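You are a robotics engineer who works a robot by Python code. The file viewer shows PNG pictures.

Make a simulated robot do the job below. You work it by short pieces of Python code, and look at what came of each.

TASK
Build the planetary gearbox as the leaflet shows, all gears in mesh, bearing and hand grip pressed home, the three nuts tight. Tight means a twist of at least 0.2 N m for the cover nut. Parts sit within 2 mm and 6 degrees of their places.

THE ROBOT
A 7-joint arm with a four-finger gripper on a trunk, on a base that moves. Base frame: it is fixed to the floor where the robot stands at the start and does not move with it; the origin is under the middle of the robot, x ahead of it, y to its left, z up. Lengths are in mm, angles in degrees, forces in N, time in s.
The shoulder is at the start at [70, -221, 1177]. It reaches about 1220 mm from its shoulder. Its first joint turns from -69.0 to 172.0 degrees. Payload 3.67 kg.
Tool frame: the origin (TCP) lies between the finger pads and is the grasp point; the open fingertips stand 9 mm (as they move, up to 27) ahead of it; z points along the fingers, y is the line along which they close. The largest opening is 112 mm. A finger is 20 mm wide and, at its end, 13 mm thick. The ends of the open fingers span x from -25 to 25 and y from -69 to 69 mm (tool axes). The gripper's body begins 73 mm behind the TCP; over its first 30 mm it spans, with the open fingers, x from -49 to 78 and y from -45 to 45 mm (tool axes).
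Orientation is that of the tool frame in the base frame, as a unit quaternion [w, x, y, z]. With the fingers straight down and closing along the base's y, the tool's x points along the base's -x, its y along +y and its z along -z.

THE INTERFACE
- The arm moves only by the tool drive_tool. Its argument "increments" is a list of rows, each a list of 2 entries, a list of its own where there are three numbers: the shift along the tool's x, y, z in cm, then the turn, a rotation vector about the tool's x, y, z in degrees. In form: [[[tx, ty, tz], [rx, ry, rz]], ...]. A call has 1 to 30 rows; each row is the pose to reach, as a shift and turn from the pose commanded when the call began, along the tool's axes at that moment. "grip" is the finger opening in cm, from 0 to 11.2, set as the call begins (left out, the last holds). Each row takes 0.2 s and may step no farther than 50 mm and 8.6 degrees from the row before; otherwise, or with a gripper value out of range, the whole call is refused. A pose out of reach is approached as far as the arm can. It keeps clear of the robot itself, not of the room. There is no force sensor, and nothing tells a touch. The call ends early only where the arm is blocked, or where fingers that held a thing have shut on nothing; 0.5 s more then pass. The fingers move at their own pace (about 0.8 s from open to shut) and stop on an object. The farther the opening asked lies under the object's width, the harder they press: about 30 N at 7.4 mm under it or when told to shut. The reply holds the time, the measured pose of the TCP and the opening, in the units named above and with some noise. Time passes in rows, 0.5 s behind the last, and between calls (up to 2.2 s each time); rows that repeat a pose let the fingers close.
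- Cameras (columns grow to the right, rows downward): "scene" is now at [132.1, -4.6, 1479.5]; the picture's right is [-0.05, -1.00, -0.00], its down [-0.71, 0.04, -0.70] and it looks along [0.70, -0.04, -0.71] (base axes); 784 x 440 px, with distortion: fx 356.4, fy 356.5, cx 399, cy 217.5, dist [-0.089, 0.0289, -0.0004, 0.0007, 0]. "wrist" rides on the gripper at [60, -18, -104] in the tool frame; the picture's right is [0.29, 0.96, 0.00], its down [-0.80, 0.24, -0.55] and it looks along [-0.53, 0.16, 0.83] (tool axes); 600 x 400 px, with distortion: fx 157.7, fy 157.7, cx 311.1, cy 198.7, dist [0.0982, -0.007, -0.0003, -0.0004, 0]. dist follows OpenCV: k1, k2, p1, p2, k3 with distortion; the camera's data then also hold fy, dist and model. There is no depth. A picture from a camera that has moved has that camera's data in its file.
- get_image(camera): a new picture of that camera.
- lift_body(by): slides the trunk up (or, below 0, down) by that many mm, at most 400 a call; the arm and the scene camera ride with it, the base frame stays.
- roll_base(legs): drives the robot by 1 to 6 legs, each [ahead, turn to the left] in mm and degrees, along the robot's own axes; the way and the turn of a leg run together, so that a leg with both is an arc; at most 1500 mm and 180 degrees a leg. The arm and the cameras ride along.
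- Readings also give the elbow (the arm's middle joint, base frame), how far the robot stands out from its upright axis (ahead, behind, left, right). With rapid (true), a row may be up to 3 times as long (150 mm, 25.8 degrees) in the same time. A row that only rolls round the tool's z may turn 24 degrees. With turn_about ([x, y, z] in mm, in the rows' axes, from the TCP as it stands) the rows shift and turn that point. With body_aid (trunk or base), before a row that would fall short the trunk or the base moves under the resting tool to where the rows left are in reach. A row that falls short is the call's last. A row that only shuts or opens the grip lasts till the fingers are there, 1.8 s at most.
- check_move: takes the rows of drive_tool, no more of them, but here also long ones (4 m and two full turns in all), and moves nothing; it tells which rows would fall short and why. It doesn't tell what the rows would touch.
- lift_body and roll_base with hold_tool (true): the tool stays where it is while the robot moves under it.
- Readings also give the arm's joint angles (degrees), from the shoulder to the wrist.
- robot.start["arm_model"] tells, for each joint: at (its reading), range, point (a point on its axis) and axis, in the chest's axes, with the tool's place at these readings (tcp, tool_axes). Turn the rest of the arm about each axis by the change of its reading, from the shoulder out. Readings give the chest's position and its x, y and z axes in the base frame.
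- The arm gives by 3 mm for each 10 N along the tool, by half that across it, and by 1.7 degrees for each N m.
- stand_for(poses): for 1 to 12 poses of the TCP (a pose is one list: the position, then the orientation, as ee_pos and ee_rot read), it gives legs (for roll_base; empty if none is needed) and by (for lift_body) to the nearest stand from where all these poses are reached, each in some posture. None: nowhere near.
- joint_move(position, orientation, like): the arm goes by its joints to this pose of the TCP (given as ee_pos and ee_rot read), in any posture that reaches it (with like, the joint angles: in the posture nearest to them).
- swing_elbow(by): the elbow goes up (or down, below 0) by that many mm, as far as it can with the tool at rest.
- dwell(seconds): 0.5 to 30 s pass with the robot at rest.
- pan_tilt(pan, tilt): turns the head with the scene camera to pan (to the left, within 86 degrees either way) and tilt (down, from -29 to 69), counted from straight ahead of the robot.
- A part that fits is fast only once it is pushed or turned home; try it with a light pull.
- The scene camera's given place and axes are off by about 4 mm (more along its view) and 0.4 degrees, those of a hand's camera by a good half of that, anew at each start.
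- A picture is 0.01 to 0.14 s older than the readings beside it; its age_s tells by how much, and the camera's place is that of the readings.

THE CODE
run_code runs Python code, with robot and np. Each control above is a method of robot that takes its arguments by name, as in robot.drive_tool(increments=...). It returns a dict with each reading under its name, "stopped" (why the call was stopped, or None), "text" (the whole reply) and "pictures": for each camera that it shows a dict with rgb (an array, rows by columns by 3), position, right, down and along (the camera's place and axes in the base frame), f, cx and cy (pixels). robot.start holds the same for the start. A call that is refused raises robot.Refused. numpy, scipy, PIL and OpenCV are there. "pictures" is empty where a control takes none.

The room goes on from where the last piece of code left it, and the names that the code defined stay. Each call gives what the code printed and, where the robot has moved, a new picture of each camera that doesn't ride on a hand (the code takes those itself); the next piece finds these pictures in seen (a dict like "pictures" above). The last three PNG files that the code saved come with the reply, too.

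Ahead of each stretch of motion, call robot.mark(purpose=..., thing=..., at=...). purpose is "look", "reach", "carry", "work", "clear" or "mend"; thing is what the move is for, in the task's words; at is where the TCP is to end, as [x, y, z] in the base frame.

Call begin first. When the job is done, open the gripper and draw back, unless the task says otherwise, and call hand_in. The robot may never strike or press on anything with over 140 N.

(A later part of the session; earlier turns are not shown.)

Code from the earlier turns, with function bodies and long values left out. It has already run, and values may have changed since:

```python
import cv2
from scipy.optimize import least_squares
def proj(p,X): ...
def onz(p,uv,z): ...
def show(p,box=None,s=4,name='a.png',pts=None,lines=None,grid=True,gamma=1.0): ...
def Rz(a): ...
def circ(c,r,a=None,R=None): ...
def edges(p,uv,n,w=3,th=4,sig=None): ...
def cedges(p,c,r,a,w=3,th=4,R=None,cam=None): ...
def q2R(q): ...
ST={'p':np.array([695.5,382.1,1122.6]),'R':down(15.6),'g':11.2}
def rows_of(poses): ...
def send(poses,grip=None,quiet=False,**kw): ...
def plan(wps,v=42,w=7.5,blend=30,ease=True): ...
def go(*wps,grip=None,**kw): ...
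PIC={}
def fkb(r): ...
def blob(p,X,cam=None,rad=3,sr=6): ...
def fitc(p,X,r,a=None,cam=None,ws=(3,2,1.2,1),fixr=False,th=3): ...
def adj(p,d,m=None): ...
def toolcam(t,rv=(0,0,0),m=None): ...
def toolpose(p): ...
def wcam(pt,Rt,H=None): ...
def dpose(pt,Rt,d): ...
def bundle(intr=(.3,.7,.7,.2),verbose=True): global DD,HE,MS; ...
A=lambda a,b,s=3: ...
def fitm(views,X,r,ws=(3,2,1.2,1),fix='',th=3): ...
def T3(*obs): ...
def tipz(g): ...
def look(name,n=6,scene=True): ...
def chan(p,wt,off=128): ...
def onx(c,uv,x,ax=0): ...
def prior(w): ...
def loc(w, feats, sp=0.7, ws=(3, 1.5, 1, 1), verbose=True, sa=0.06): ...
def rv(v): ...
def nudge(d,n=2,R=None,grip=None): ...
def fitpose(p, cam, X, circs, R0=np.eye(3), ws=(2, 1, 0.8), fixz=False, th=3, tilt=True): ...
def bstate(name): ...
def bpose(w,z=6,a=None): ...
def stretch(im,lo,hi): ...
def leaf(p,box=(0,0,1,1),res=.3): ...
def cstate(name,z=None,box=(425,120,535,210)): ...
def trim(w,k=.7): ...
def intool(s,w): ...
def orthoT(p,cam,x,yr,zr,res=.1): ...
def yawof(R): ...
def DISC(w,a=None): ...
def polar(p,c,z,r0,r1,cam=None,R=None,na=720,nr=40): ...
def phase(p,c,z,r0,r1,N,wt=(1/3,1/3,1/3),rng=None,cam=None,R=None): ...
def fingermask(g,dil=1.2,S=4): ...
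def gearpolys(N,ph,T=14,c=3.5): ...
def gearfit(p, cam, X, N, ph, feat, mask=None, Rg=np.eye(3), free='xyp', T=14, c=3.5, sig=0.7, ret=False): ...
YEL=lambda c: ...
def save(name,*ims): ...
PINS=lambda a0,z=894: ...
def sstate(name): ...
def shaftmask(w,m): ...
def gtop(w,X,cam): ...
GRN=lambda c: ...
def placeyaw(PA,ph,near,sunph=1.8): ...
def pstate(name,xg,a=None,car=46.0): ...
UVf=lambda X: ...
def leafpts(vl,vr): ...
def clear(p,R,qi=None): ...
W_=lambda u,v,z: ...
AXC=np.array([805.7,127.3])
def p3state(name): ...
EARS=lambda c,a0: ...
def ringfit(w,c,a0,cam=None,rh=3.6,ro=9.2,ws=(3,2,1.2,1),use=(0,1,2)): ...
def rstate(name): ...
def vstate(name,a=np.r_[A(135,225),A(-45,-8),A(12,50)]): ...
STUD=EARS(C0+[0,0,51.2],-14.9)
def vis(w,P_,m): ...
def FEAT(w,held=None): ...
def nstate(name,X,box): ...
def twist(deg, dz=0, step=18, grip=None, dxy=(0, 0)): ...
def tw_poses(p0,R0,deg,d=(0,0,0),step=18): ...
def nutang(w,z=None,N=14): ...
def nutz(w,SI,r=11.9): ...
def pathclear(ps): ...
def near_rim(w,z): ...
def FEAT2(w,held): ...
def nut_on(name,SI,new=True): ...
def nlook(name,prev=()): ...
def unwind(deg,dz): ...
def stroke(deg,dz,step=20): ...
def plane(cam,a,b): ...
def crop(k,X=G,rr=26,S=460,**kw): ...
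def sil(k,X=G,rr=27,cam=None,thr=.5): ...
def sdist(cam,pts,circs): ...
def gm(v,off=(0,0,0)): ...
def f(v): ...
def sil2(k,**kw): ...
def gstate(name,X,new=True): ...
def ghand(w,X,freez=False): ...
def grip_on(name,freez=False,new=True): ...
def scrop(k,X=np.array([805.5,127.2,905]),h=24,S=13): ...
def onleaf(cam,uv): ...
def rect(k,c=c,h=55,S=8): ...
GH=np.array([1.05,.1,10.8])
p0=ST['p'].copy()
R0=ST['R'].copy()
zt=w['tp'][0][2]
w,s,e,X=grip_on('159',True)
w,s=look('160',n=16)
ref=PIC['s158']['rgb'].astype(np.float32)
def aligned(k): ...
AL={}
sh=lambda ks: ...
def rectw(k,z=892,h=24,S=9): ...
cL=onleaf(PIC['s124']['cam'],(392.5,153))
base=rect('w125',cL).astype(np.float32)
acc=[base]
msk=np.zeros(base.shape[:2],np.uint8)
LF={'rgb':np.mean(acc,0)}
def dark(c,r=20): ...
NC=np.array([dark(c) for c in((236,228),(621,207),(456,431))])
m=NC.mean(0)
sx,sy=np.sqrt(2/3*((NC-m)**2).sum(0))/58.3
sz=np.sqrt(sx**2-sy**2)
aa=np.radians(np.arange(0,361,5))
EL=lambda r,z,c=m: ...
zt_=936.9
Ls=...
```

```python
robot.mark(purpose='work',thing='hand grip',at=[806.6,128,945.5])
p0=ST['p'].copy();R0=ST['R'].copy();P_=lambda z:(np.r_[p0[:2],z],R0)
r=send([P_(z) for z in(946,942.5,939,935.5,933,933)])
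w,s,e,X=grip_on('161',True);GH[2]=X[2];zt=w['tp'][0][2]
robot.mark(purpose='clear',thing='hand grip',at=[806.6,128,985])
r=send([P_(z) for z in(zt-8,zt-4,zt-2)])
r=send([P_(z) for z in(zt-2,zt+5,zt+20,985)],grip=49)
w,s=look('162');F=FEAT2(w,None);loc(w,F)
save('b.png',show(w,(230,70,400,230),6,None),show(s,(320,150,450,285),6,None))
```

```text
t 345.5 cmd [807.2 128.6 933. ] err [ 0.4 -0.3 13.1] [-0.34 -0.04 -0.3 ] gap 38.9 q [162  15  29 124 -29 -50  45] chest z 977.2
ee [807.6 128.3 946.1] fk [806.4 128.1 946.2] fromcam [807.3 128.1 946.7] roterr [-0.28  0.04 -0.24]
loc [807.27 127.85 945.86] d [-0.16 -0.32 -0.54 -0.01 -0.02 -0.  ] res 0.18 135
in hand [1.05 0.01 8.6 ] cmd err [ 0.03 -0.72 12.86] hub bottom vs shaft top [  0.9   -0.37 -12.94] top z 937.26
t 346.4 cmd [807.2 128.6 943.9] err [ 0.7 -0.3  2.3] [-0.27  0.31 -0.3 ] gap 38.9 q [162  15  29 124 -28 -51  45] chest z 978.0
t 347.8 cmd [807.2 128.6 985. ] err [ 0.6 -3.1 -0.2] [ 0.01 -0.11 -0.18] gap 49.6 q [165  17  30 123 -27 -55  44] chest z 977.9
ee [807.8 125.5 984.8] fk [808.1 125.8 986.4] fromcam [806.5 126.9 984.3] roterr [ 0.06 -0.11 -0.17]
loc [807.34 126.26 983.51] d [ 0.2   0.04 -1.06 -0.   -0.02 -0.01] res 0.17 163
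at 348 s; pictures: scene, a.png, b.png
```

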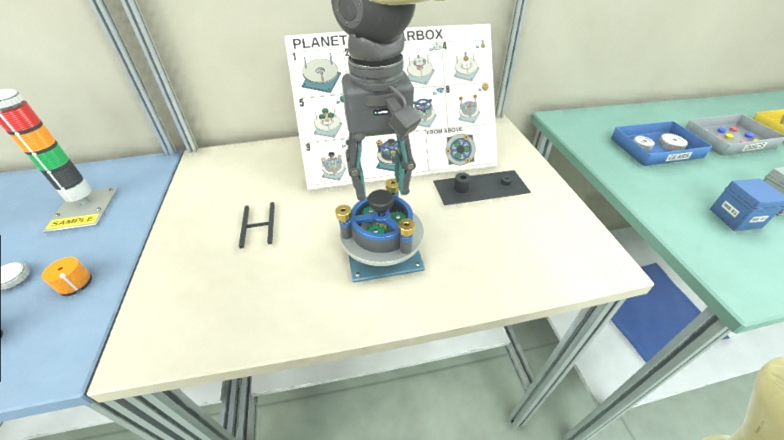

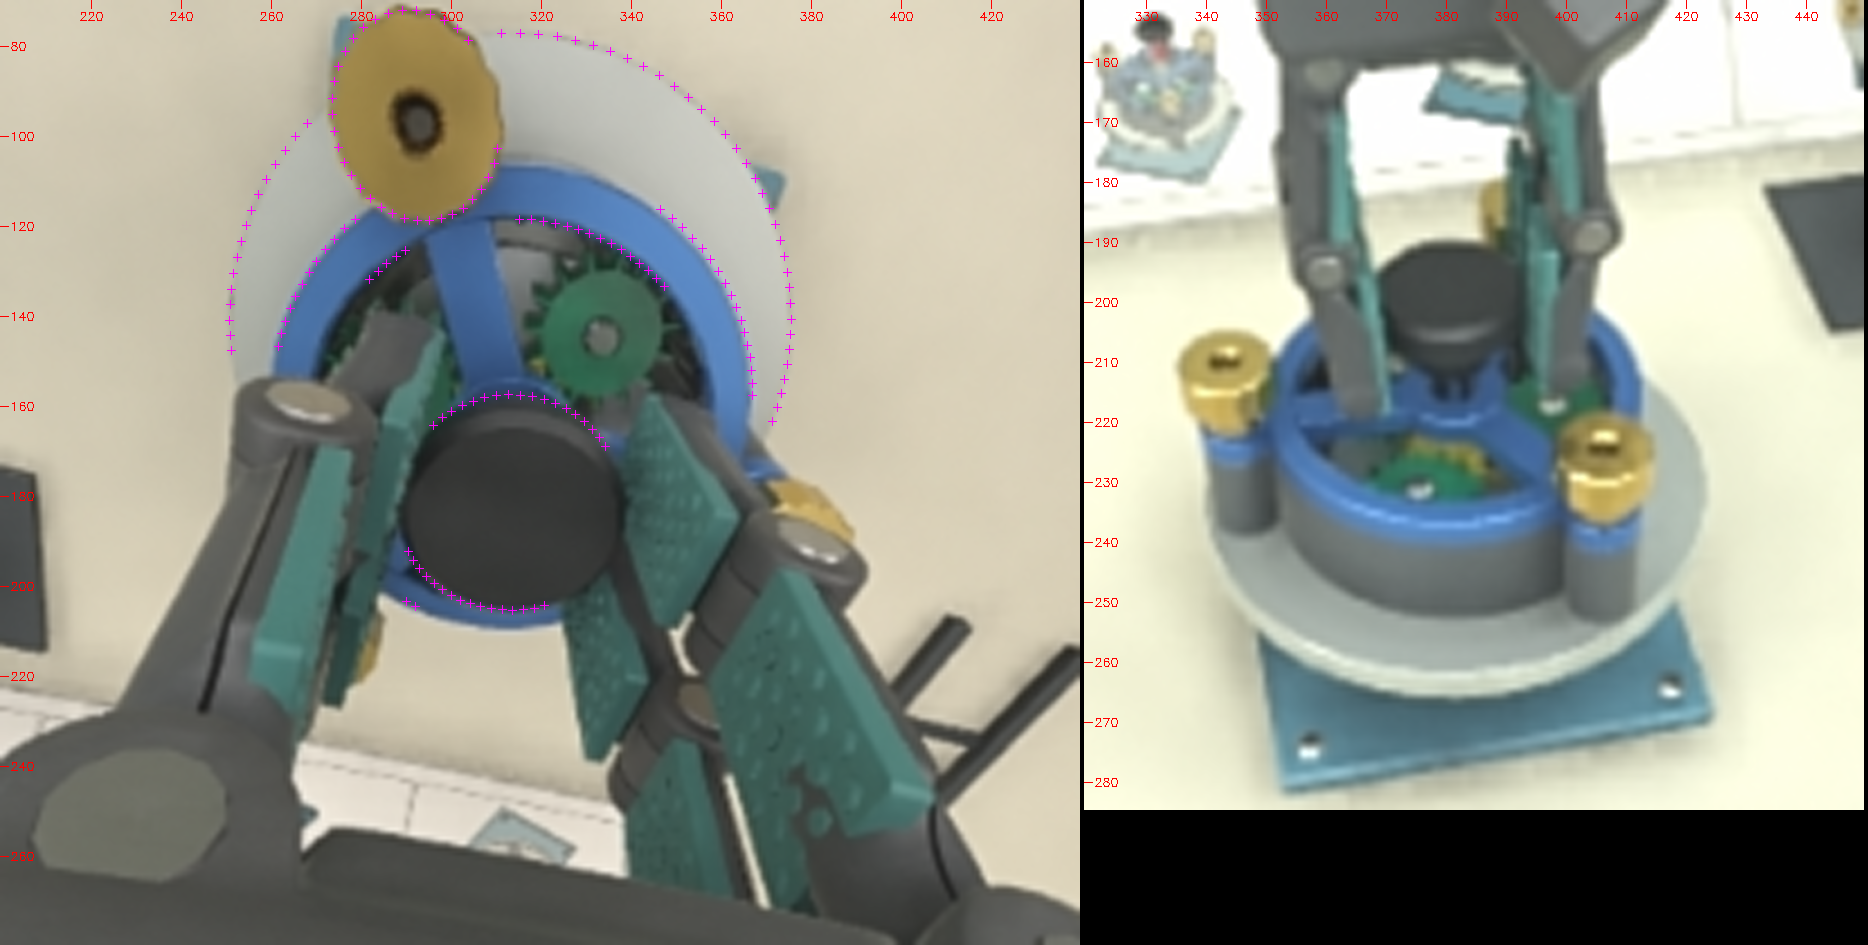

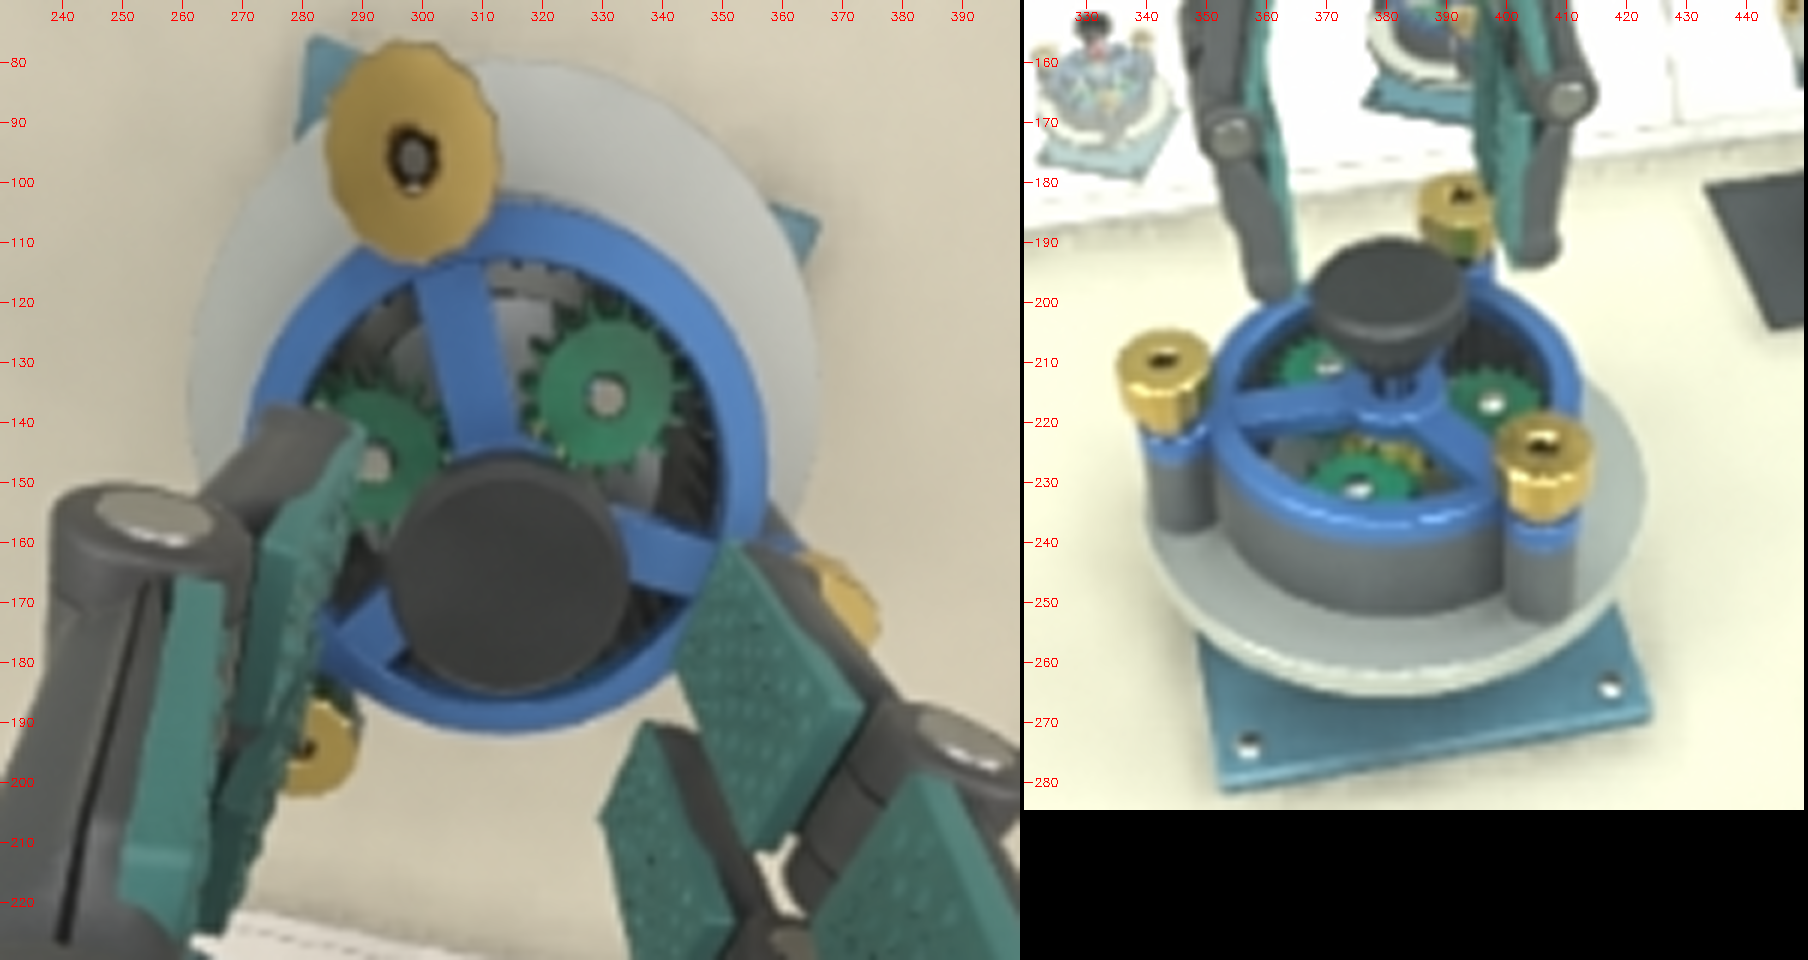

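```python
def gtri(name):
    w,s=PIC['w'+name],PIC['s'+name];sc=s['cam']
    # picture shift of the scene camera from the nuts' far rims and the disc's rim
    a=A(0,360);n=circ([0,0,0],1,a);E=[]
    for c,r_,aa in((np.r_[STUD[1][:2],922.8],11.9,A(10,110)),(np.r_[STUD[2][:2],922.8],11.9,A(-80,90)),(np.r_[STUD[0][:2],922.8],11.9,A(0,100))):
        E.append((c,r_)+cedges(s,c,r_,aa[::2],1.5,3,cam=sc))
    sh=least_squares(lambda v:np.concatenate([((proj(sc,circ(c,r_,aa))+v-e)*nn).sum(1) for c,r_,aa,e,nn in E]),[0,0],loss='cauchy',f_scale=.3).x
    X=np.array([805.7,127.5,937.3]);m=fingermask(w['r']['finger_gap'],dil=2)>0
    for ww in(2.5,1.5,1):
        E=[]
        for p,off in((w,0),(s,sh)):
            o=p['cam']['position']
            for dz,sg in((-2.1,1),(-10.3,-1)):
                c=X+[0,0,dz];P_=circ(c,19.85,a);ok=(sg*((o-P_)*n).sum(1)<0)
                if p is w: ok&=vis(w,P_,m)
                elif sg<0: ok&=np.abs(a-190)>45
                if ok.sum()>1:E.append((p['cam'],off,dz)+cedges(p,c,19.85,a[ok],ww,3,cam=p['cam']))
        S=least_squares(lambda v:np.concatenate([((proj(cam,circ(v+[0,0,dz],19.85,aa))+off-e)*nn).sum(1) for cam,off,dz,aa,e,nn in E]),X,loss='cauchy',f_scale=ww*.25);X=S.x
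    print(name,'shift',np.round(sh,2),'grip top',np.round(X,2),'vs axis',np.round(X[:2]-AXC,2),'res',np.round(np.median(np.abs(S.fun)),2))
    return X
for k in('148','149','150','151','152','157','158','159','161','162'): gtri(k)
```

```text
148 shift [-0.02 -0.26] grip top [804.86 126.35 938.8 ] vs axis [-0.84 -0.95] res 0.23
149 shift [-0.14 -0.28] grip top [804.88 126.7  938.34] vs axis [-0.82 -0.6 ] res 0.35
150 shift [ 0.04 -0.26] grip top [804.7  126.57 938.58] vs axis [-1.   -0.73] res 0.26
151 shift [ 0.11 -0.25] grip top [804.35 126.38 940.32] vs axis [-1.35 -0.92] res 0.31
152 shift [-0.14 -0.25] grip top [805.51 127.25 942.48] vs axis [-0.19 -0.05] res 0.25
157 shift [-0.14 -0.25] grip top [805.1  127.44 938.23] vs axis [-0.6   0.14] res 0.24
158 shift [-0.24 -0.19] grip top [804.89 126.97 938.3 ] vs axis [-0.81 -0.33] res 0.26
159 shift [-0.11 -0.26] grip top [805.27 127.31 940.97] vs axis [-0.43  0.01] res 0.2
161 shift [ 0.02 -0.23] grip top [806.01 127.25 937.98] vs axis [ 0.31 -0.05] res 0.23
162 shift [-0.17 -0.19] grip top [805.73 127.35 938.84] vs axis [0.03 0.05] res 0.19
at 348 s; pictures: none, as the robot has not moved
```

```python
robot.mark(purpose='work',thing='hand grip',at=[805.7,127.4,967])
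R0=ST['R'].copy();P_=lambda z:(np.array([806.1,128.6,z]),R0)
r=send([P_(z) for z in(981,976,971,966.5)],grip=14)
w,s=look('163');loc(w,FEAT2(w,[(20,29,40)]));z0=w['tp'][0].copy()
assert np.linalg.norm(z0[:2]-AXC)<2.5
r=send([P_(z) for z in(962,957,952,948,944.5,944.5)])
w,s=look('164');loc(w,FEAT2(w,[(20,29,40)]));print('sank',z0-w['tp'][0])
save('a.png',show(w,(230,70,400,230),6,None),show(s,(320,150,450,285),6,None))
robot.mark(purpose='clear',thing='hand grip',at=[806,128,1000])
r=send([P_(z) for z in(952,962,975,988)])
r=send([P_(z) for z in(995,1000)],grip=80)
w,s=look('165');loc(w,FEAT2(w,None));gtri('165')
save('b.png',show(w,(230,70,400,230),6,None),show(s,(320,150,450,285),6,None))
```

```text
t 348.8 cmd [806.1 128.6 966.5] err [-1.   0.2  1.4] [-0.11 -0.01 -0.18] gap 14.3 q [164  16  30 124 -28 -53  45] chest z 978.0
ee [805.1 128.8 967.9] fk [806.3 128.  968.8] fromcam [806.6 127.8 967.4] roterr [ 0.01 -0.04 -0.19]
loc [805.96 127.86 967.81] d [ 0.12 -0.45  0.14 -0.01 -0.02 -0.02] res 0.23 155
t 350.1 cmd [806.1 128.6 944.5] err [-1.3  0.5 23.3] [-0.31 -0.27 -0.07] gap 14.3 q [164  16  30 123 -28 -53  44] chest z 977.5
ee [804.8 129.1 967.8] fk [805.7 130.3 968.6] fromcam [804.8 128.4 967.7] roterr [-0.16 -0.38 -0.21]
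loc [805.76 128.48 967.34] d [ 0.96 -0.28 -0.39 -0.02 -0.04 -0.02] res 0.18 153
sank [ 0.20053123 -0.61218927  0.47321881]
t 351.3 cmd [806.1 128.6 988. ] err [-0.5 -1.9  1.2] [ 0.13 -0.1  -0.3 ] gap 14.3 q [165  17  30 122 -27 -56  44] chest z 978.4
t 352.1 cmd [ 806.1  128.6 1000. ] err [-0.9 -1.5  1.2] [ 0.11  0.01 -0.3 ] gap 80.4 q [166  17  31 122 -26 -57  44] chest z 978.6
ee [ 805.2  127.1 1001.2] fk [ 805.5  128.9 1002.4] fromcam [ 804.4  126.9 1001.6] roterr [ 0.07  0.02 -0.28]
loc [ 805.41  127.04 1000.85] d [ 0.6   0.06 -0.56  0.   -0.02 -0.02] res 0.18 205
165 shift [-0.3  -0.11] grip top [805.85 127.2  938.85] vs axis [ 0.15 -0.1 ] res 0.2
at 352 s; pictures: scene, a.png, b.png
```

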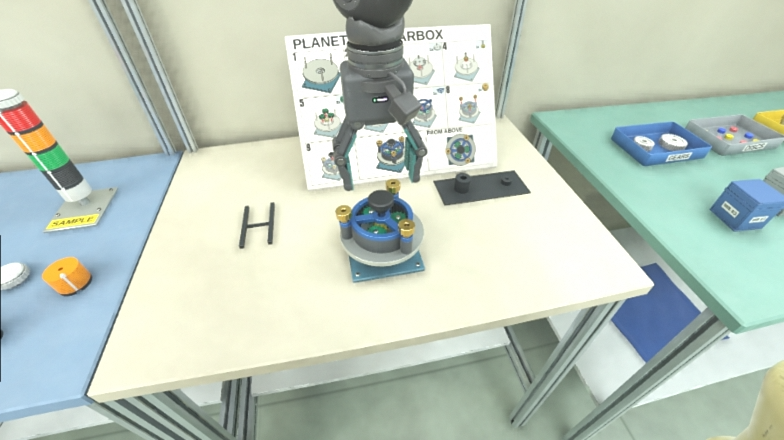

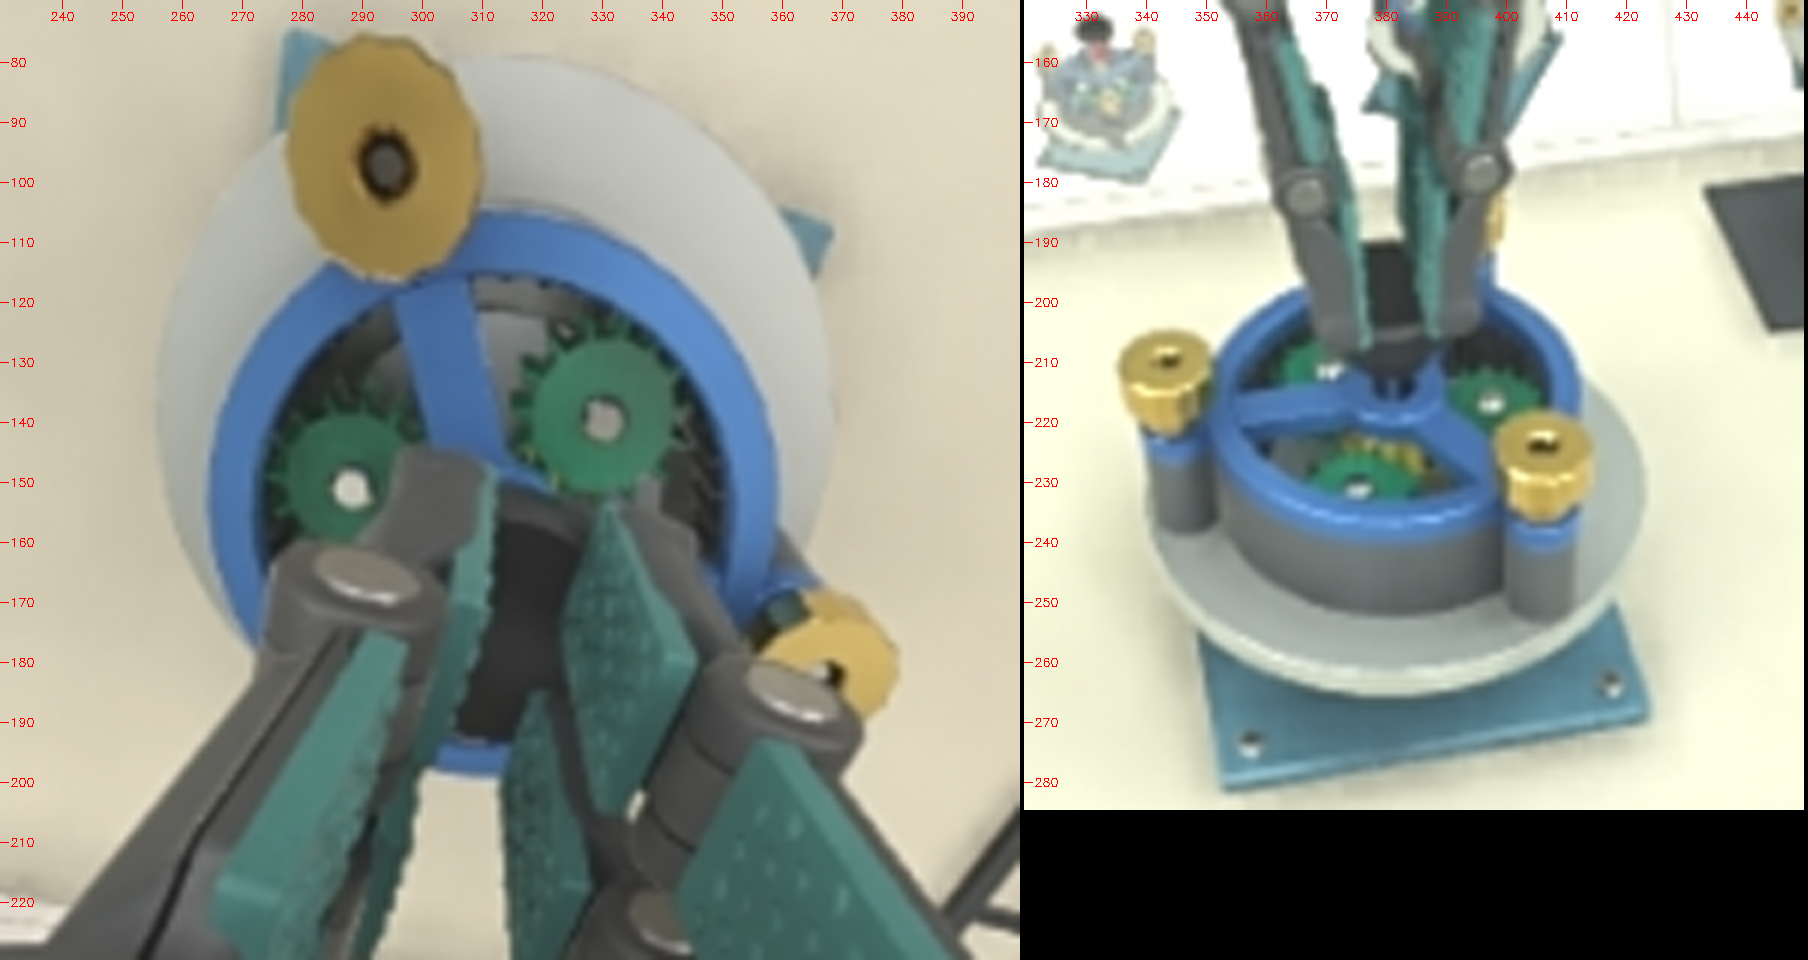

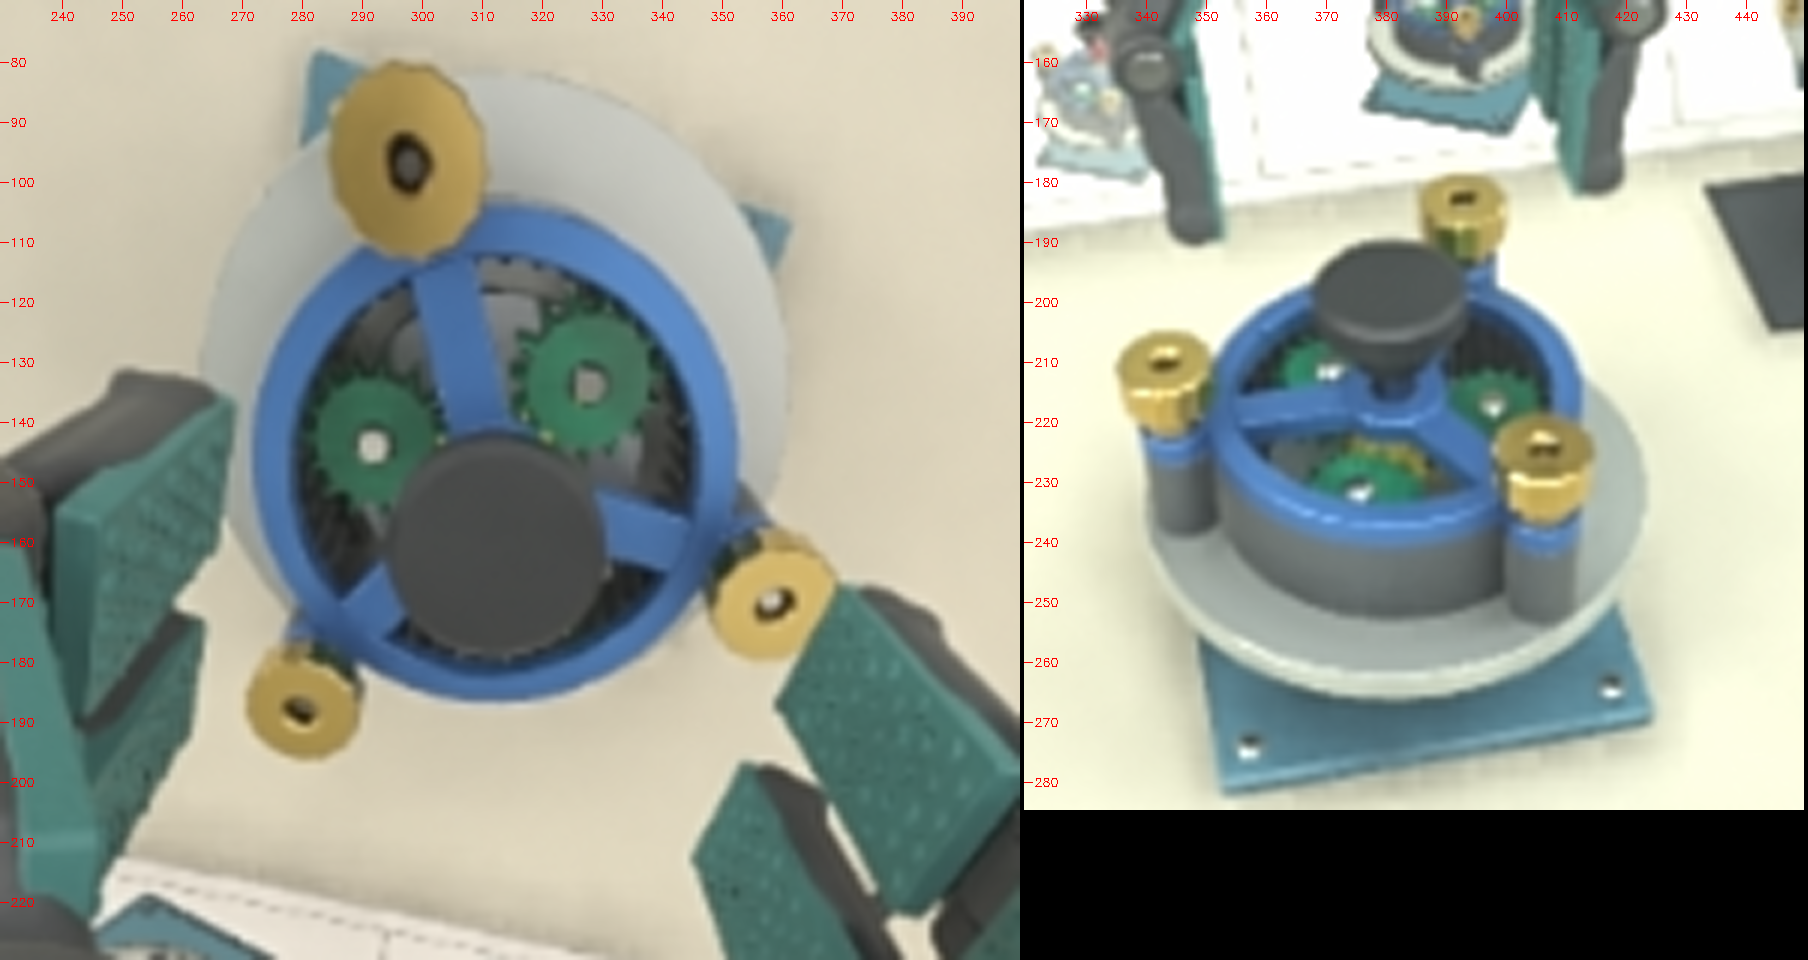

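```python
T=np.array([745,20,1050.])
robot.mark(purpose='clear',thing='planetary gearbox',at=list(T))
r=go((T,None),grip=112)
w,s=look('166',n=10)
save('a.png',show(s,(225,15,560,300),5,None))
save('b.png',show(w,None,3,None))
save('c.png',show(PIC['s3'],None,1.2,None),show(s,None,1.2,None))
```

```text
t 353.6 cmd [ 745.   20. 1050.] err [1.7 0.3 1.3] [ 0.26 -0.2  -0.18] gap 111.9 q [164  45  47 130 -43 -78  61] chest z 978.7
ee [ 746.7   20.3 1051.3] fk [ 745.2   21.3 1052.2] fromcam [ 743.8   21.1 1050.8] roterr [ 0.26 -0.17 -0.22]
at 354 s; pictures: scene, a.png, b.png, c.png
```

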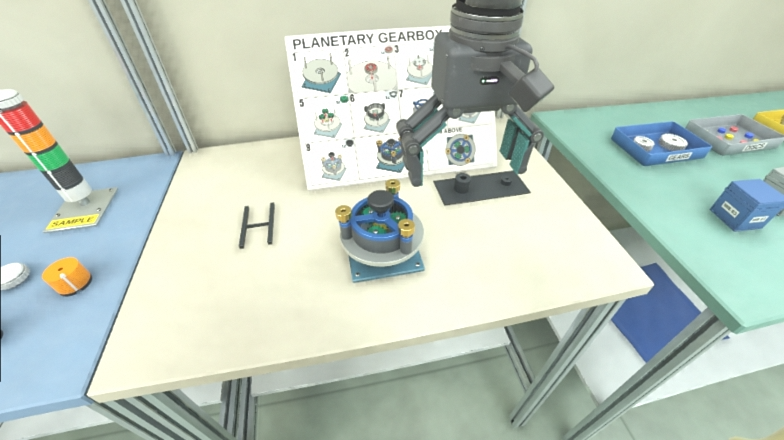

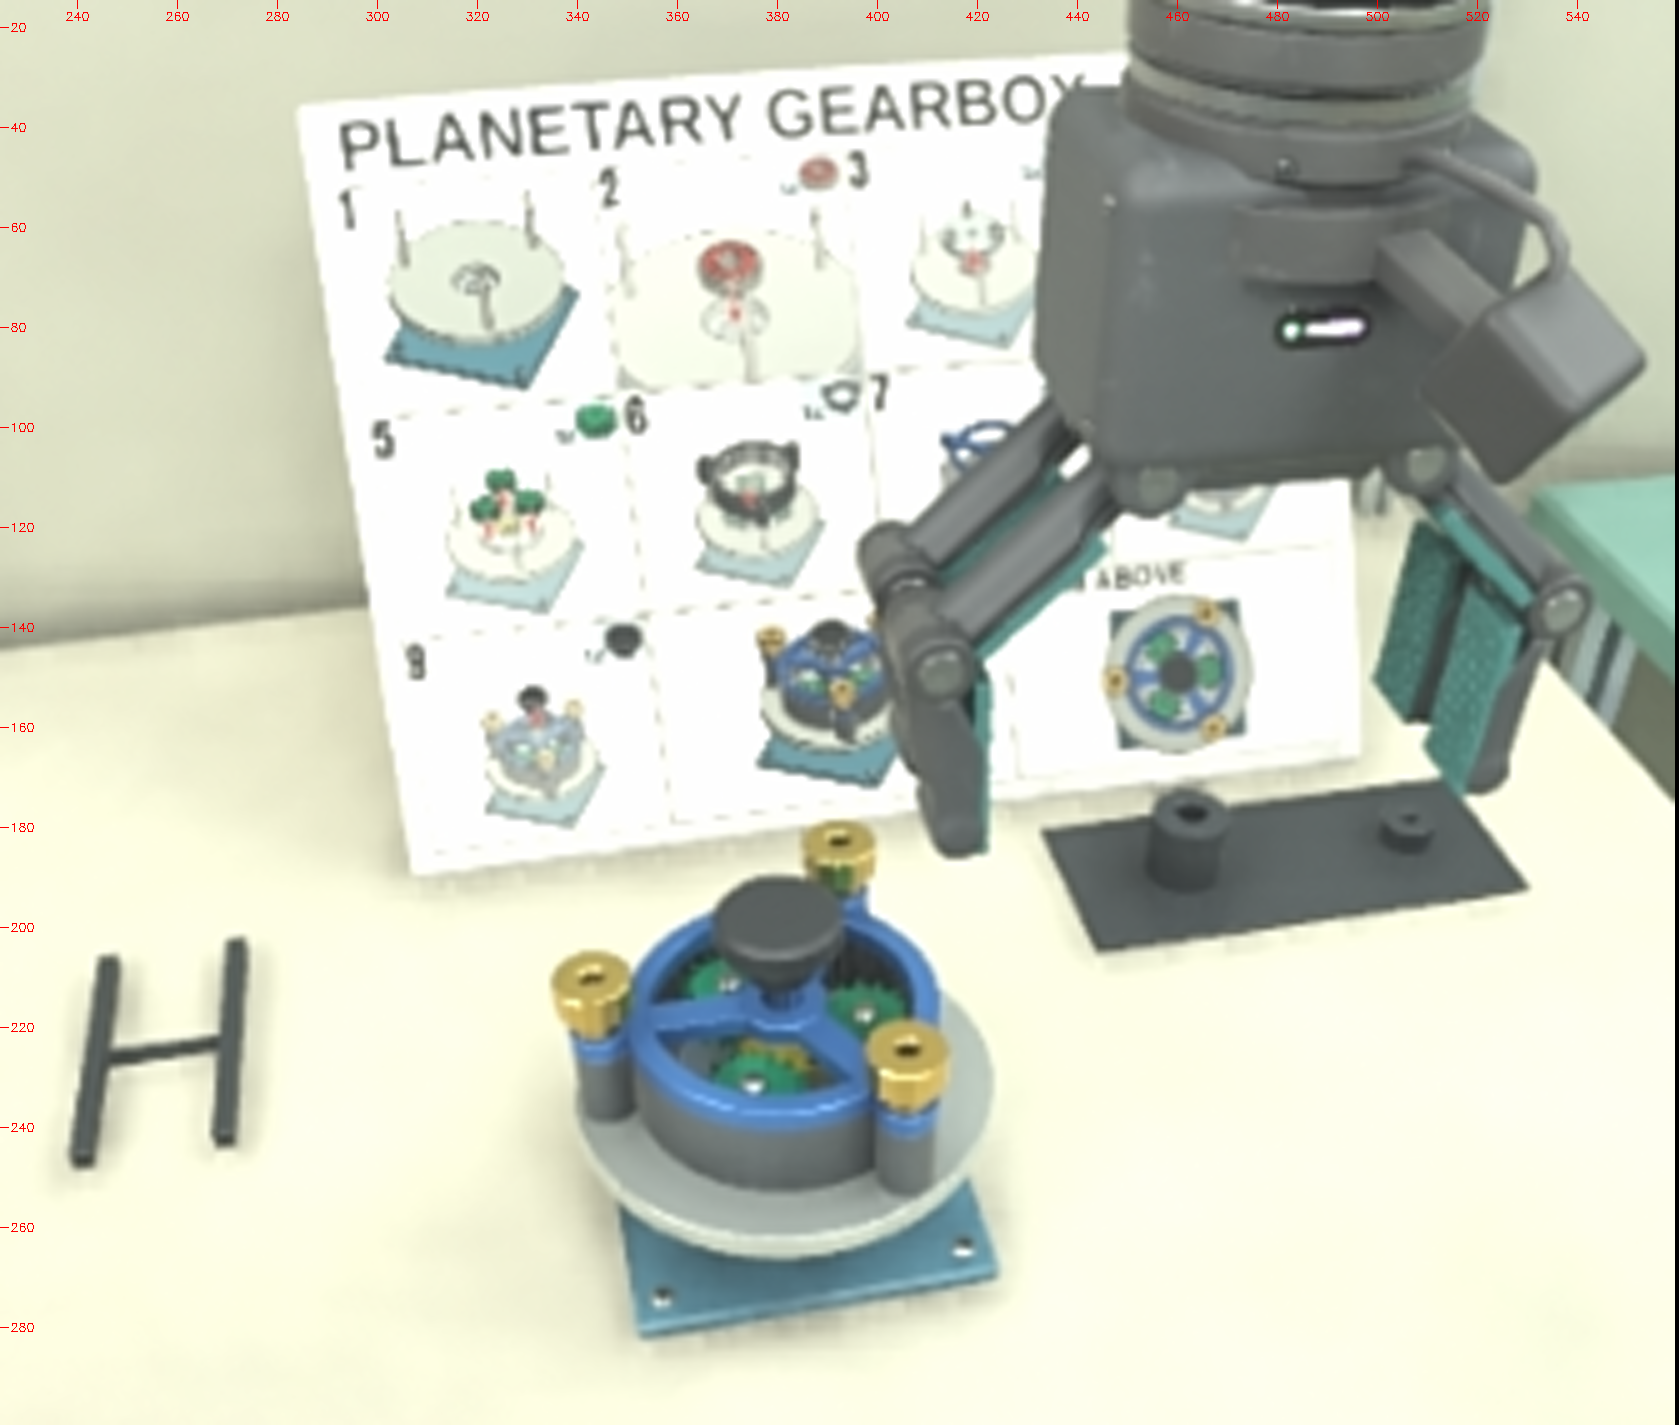

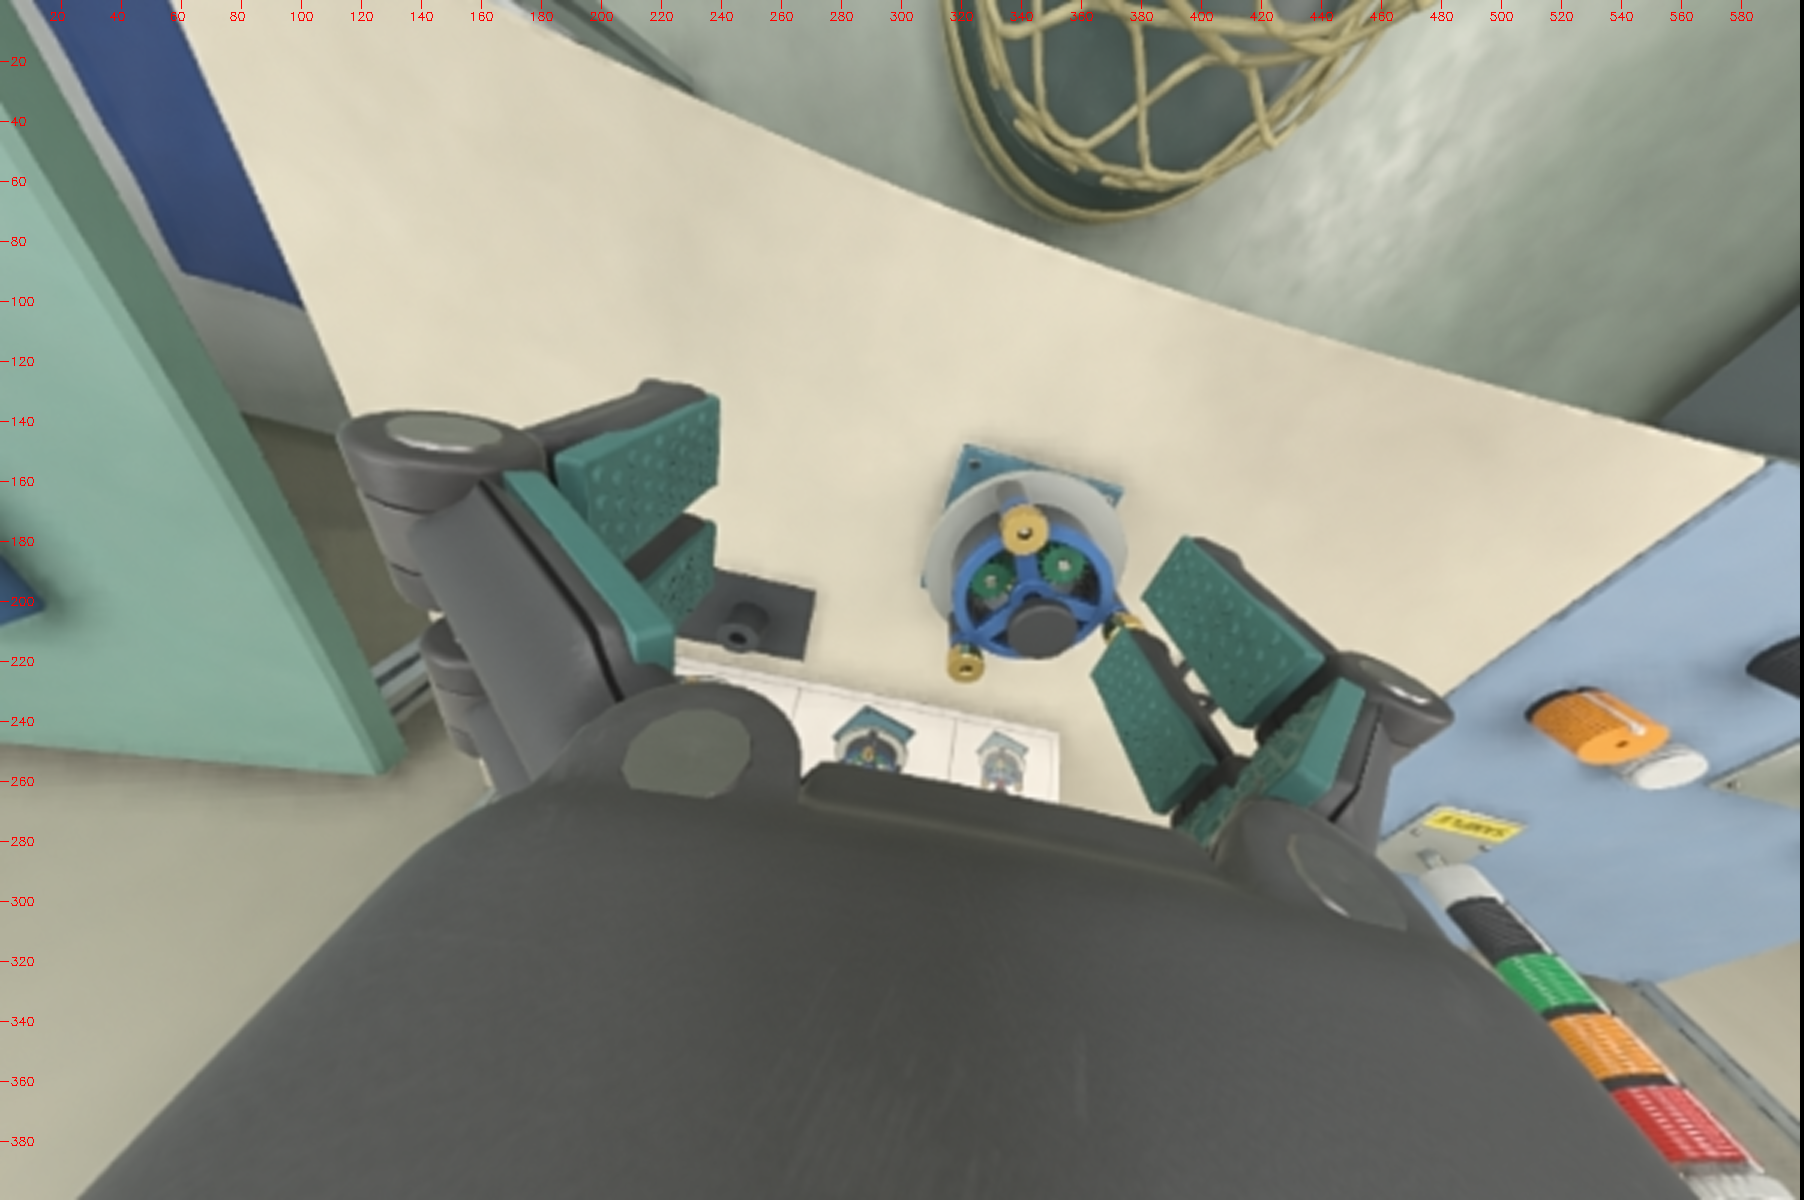

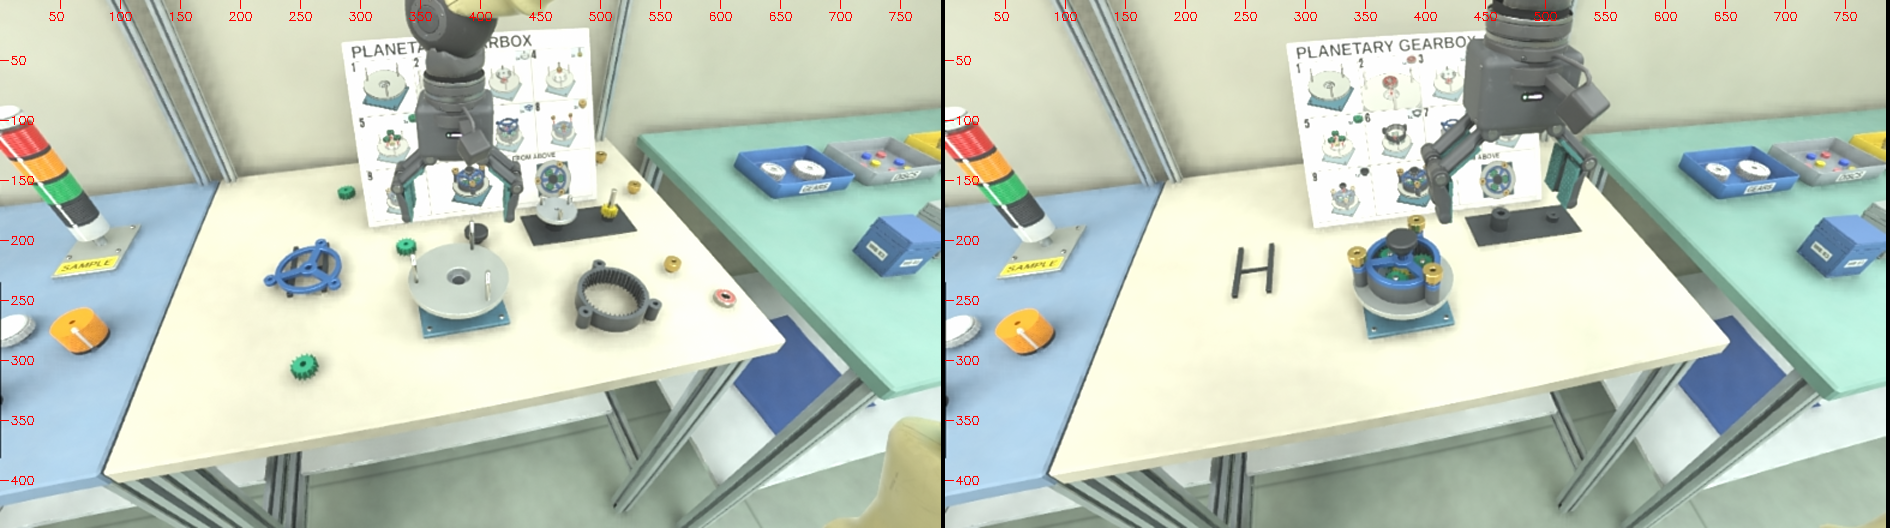

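```python
def rn(k,i,h=16,S=9):
    g=np.arange(-h,h,1/S);a,b=np.meshgrid(g,g);P=np.stack([STUD[i][0]-b,STUD[i][1]-a,np.full_like(a,922.6)],-1)
    uv=proj(PIC[k]['cam'],P.reshape(-1,3)).reshape(*a.shape,2).astype(np.float32)
    return np.clip(cv2.remap(PIC[k]['rgb'].astype(np.float32),uv[...,0],uv[...,1],cv2.INTER_CUBIC),0,255).astype(np.uint8)
def ph14(k,i):
    w=PIC[k];c=np.r_[STUD[i][:2],922.3];a=np.arange(0,360,2.);P_=circ(c,12,a);n=circ([0,0,0],1,a)
    ok=vis(w,P_,fingermask(w['r']['finger_gap'],dil=2)>0)&(((w['cam']['position']-P_)*n).sum(1)<0)
    aa,e,_=cedges(chan(w,[1,0,-1]),c,12,a[ok],2.5,2.5,cam=w['cam']);Q=onz(w['cam'],e,c[2])[:,:2]-c[:2];t=np.arctan2(Q[:,1],Q[:,0])
    M=np.c_[np.ones_like(t),np.cos(t),np.sin(t),np.cos(2*t),np.sin(2*t),np.cos(14*t),np.sin(14*t)];x=np.linalg.lstsq(M,np.linalg.norm(Q,axis=1),rcond=None)[0]
    return k,round(float(np.degrees(np.arctan2(x[6],x[5]))/14),1),round(float(np.hypot(x[5],x[6])),2)
for i,ks in((2,('w102','w121','w139','w144','w165')),(1,('w121','w125','w139','w165')),(0,('w139','w140','w165'))): print(i,[ph14(k,i) for k in ks])
```

```text
2 [('w102', -10.9, 0.11), ('w121', -12.1, 0.18), ('w139', 11.8, 0.23), ('w144', -11.4, 0.16), ('w165', -11.0, 0.13)]
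1 [('w121', -1.0, 0.08), ('w125', -2.5, 0.18), ('w139', -0.1, 0.14), ('w165', -1.3, 0.05)]
0 [('w139', -1.7, 0.07), ('w140', 3.6, 0.07), ('w165', -2.8, 0.05)]
at 354 s; pictures: none, as the robot has not moved
```

Request:
hand_in()

```text
Handed in.
```

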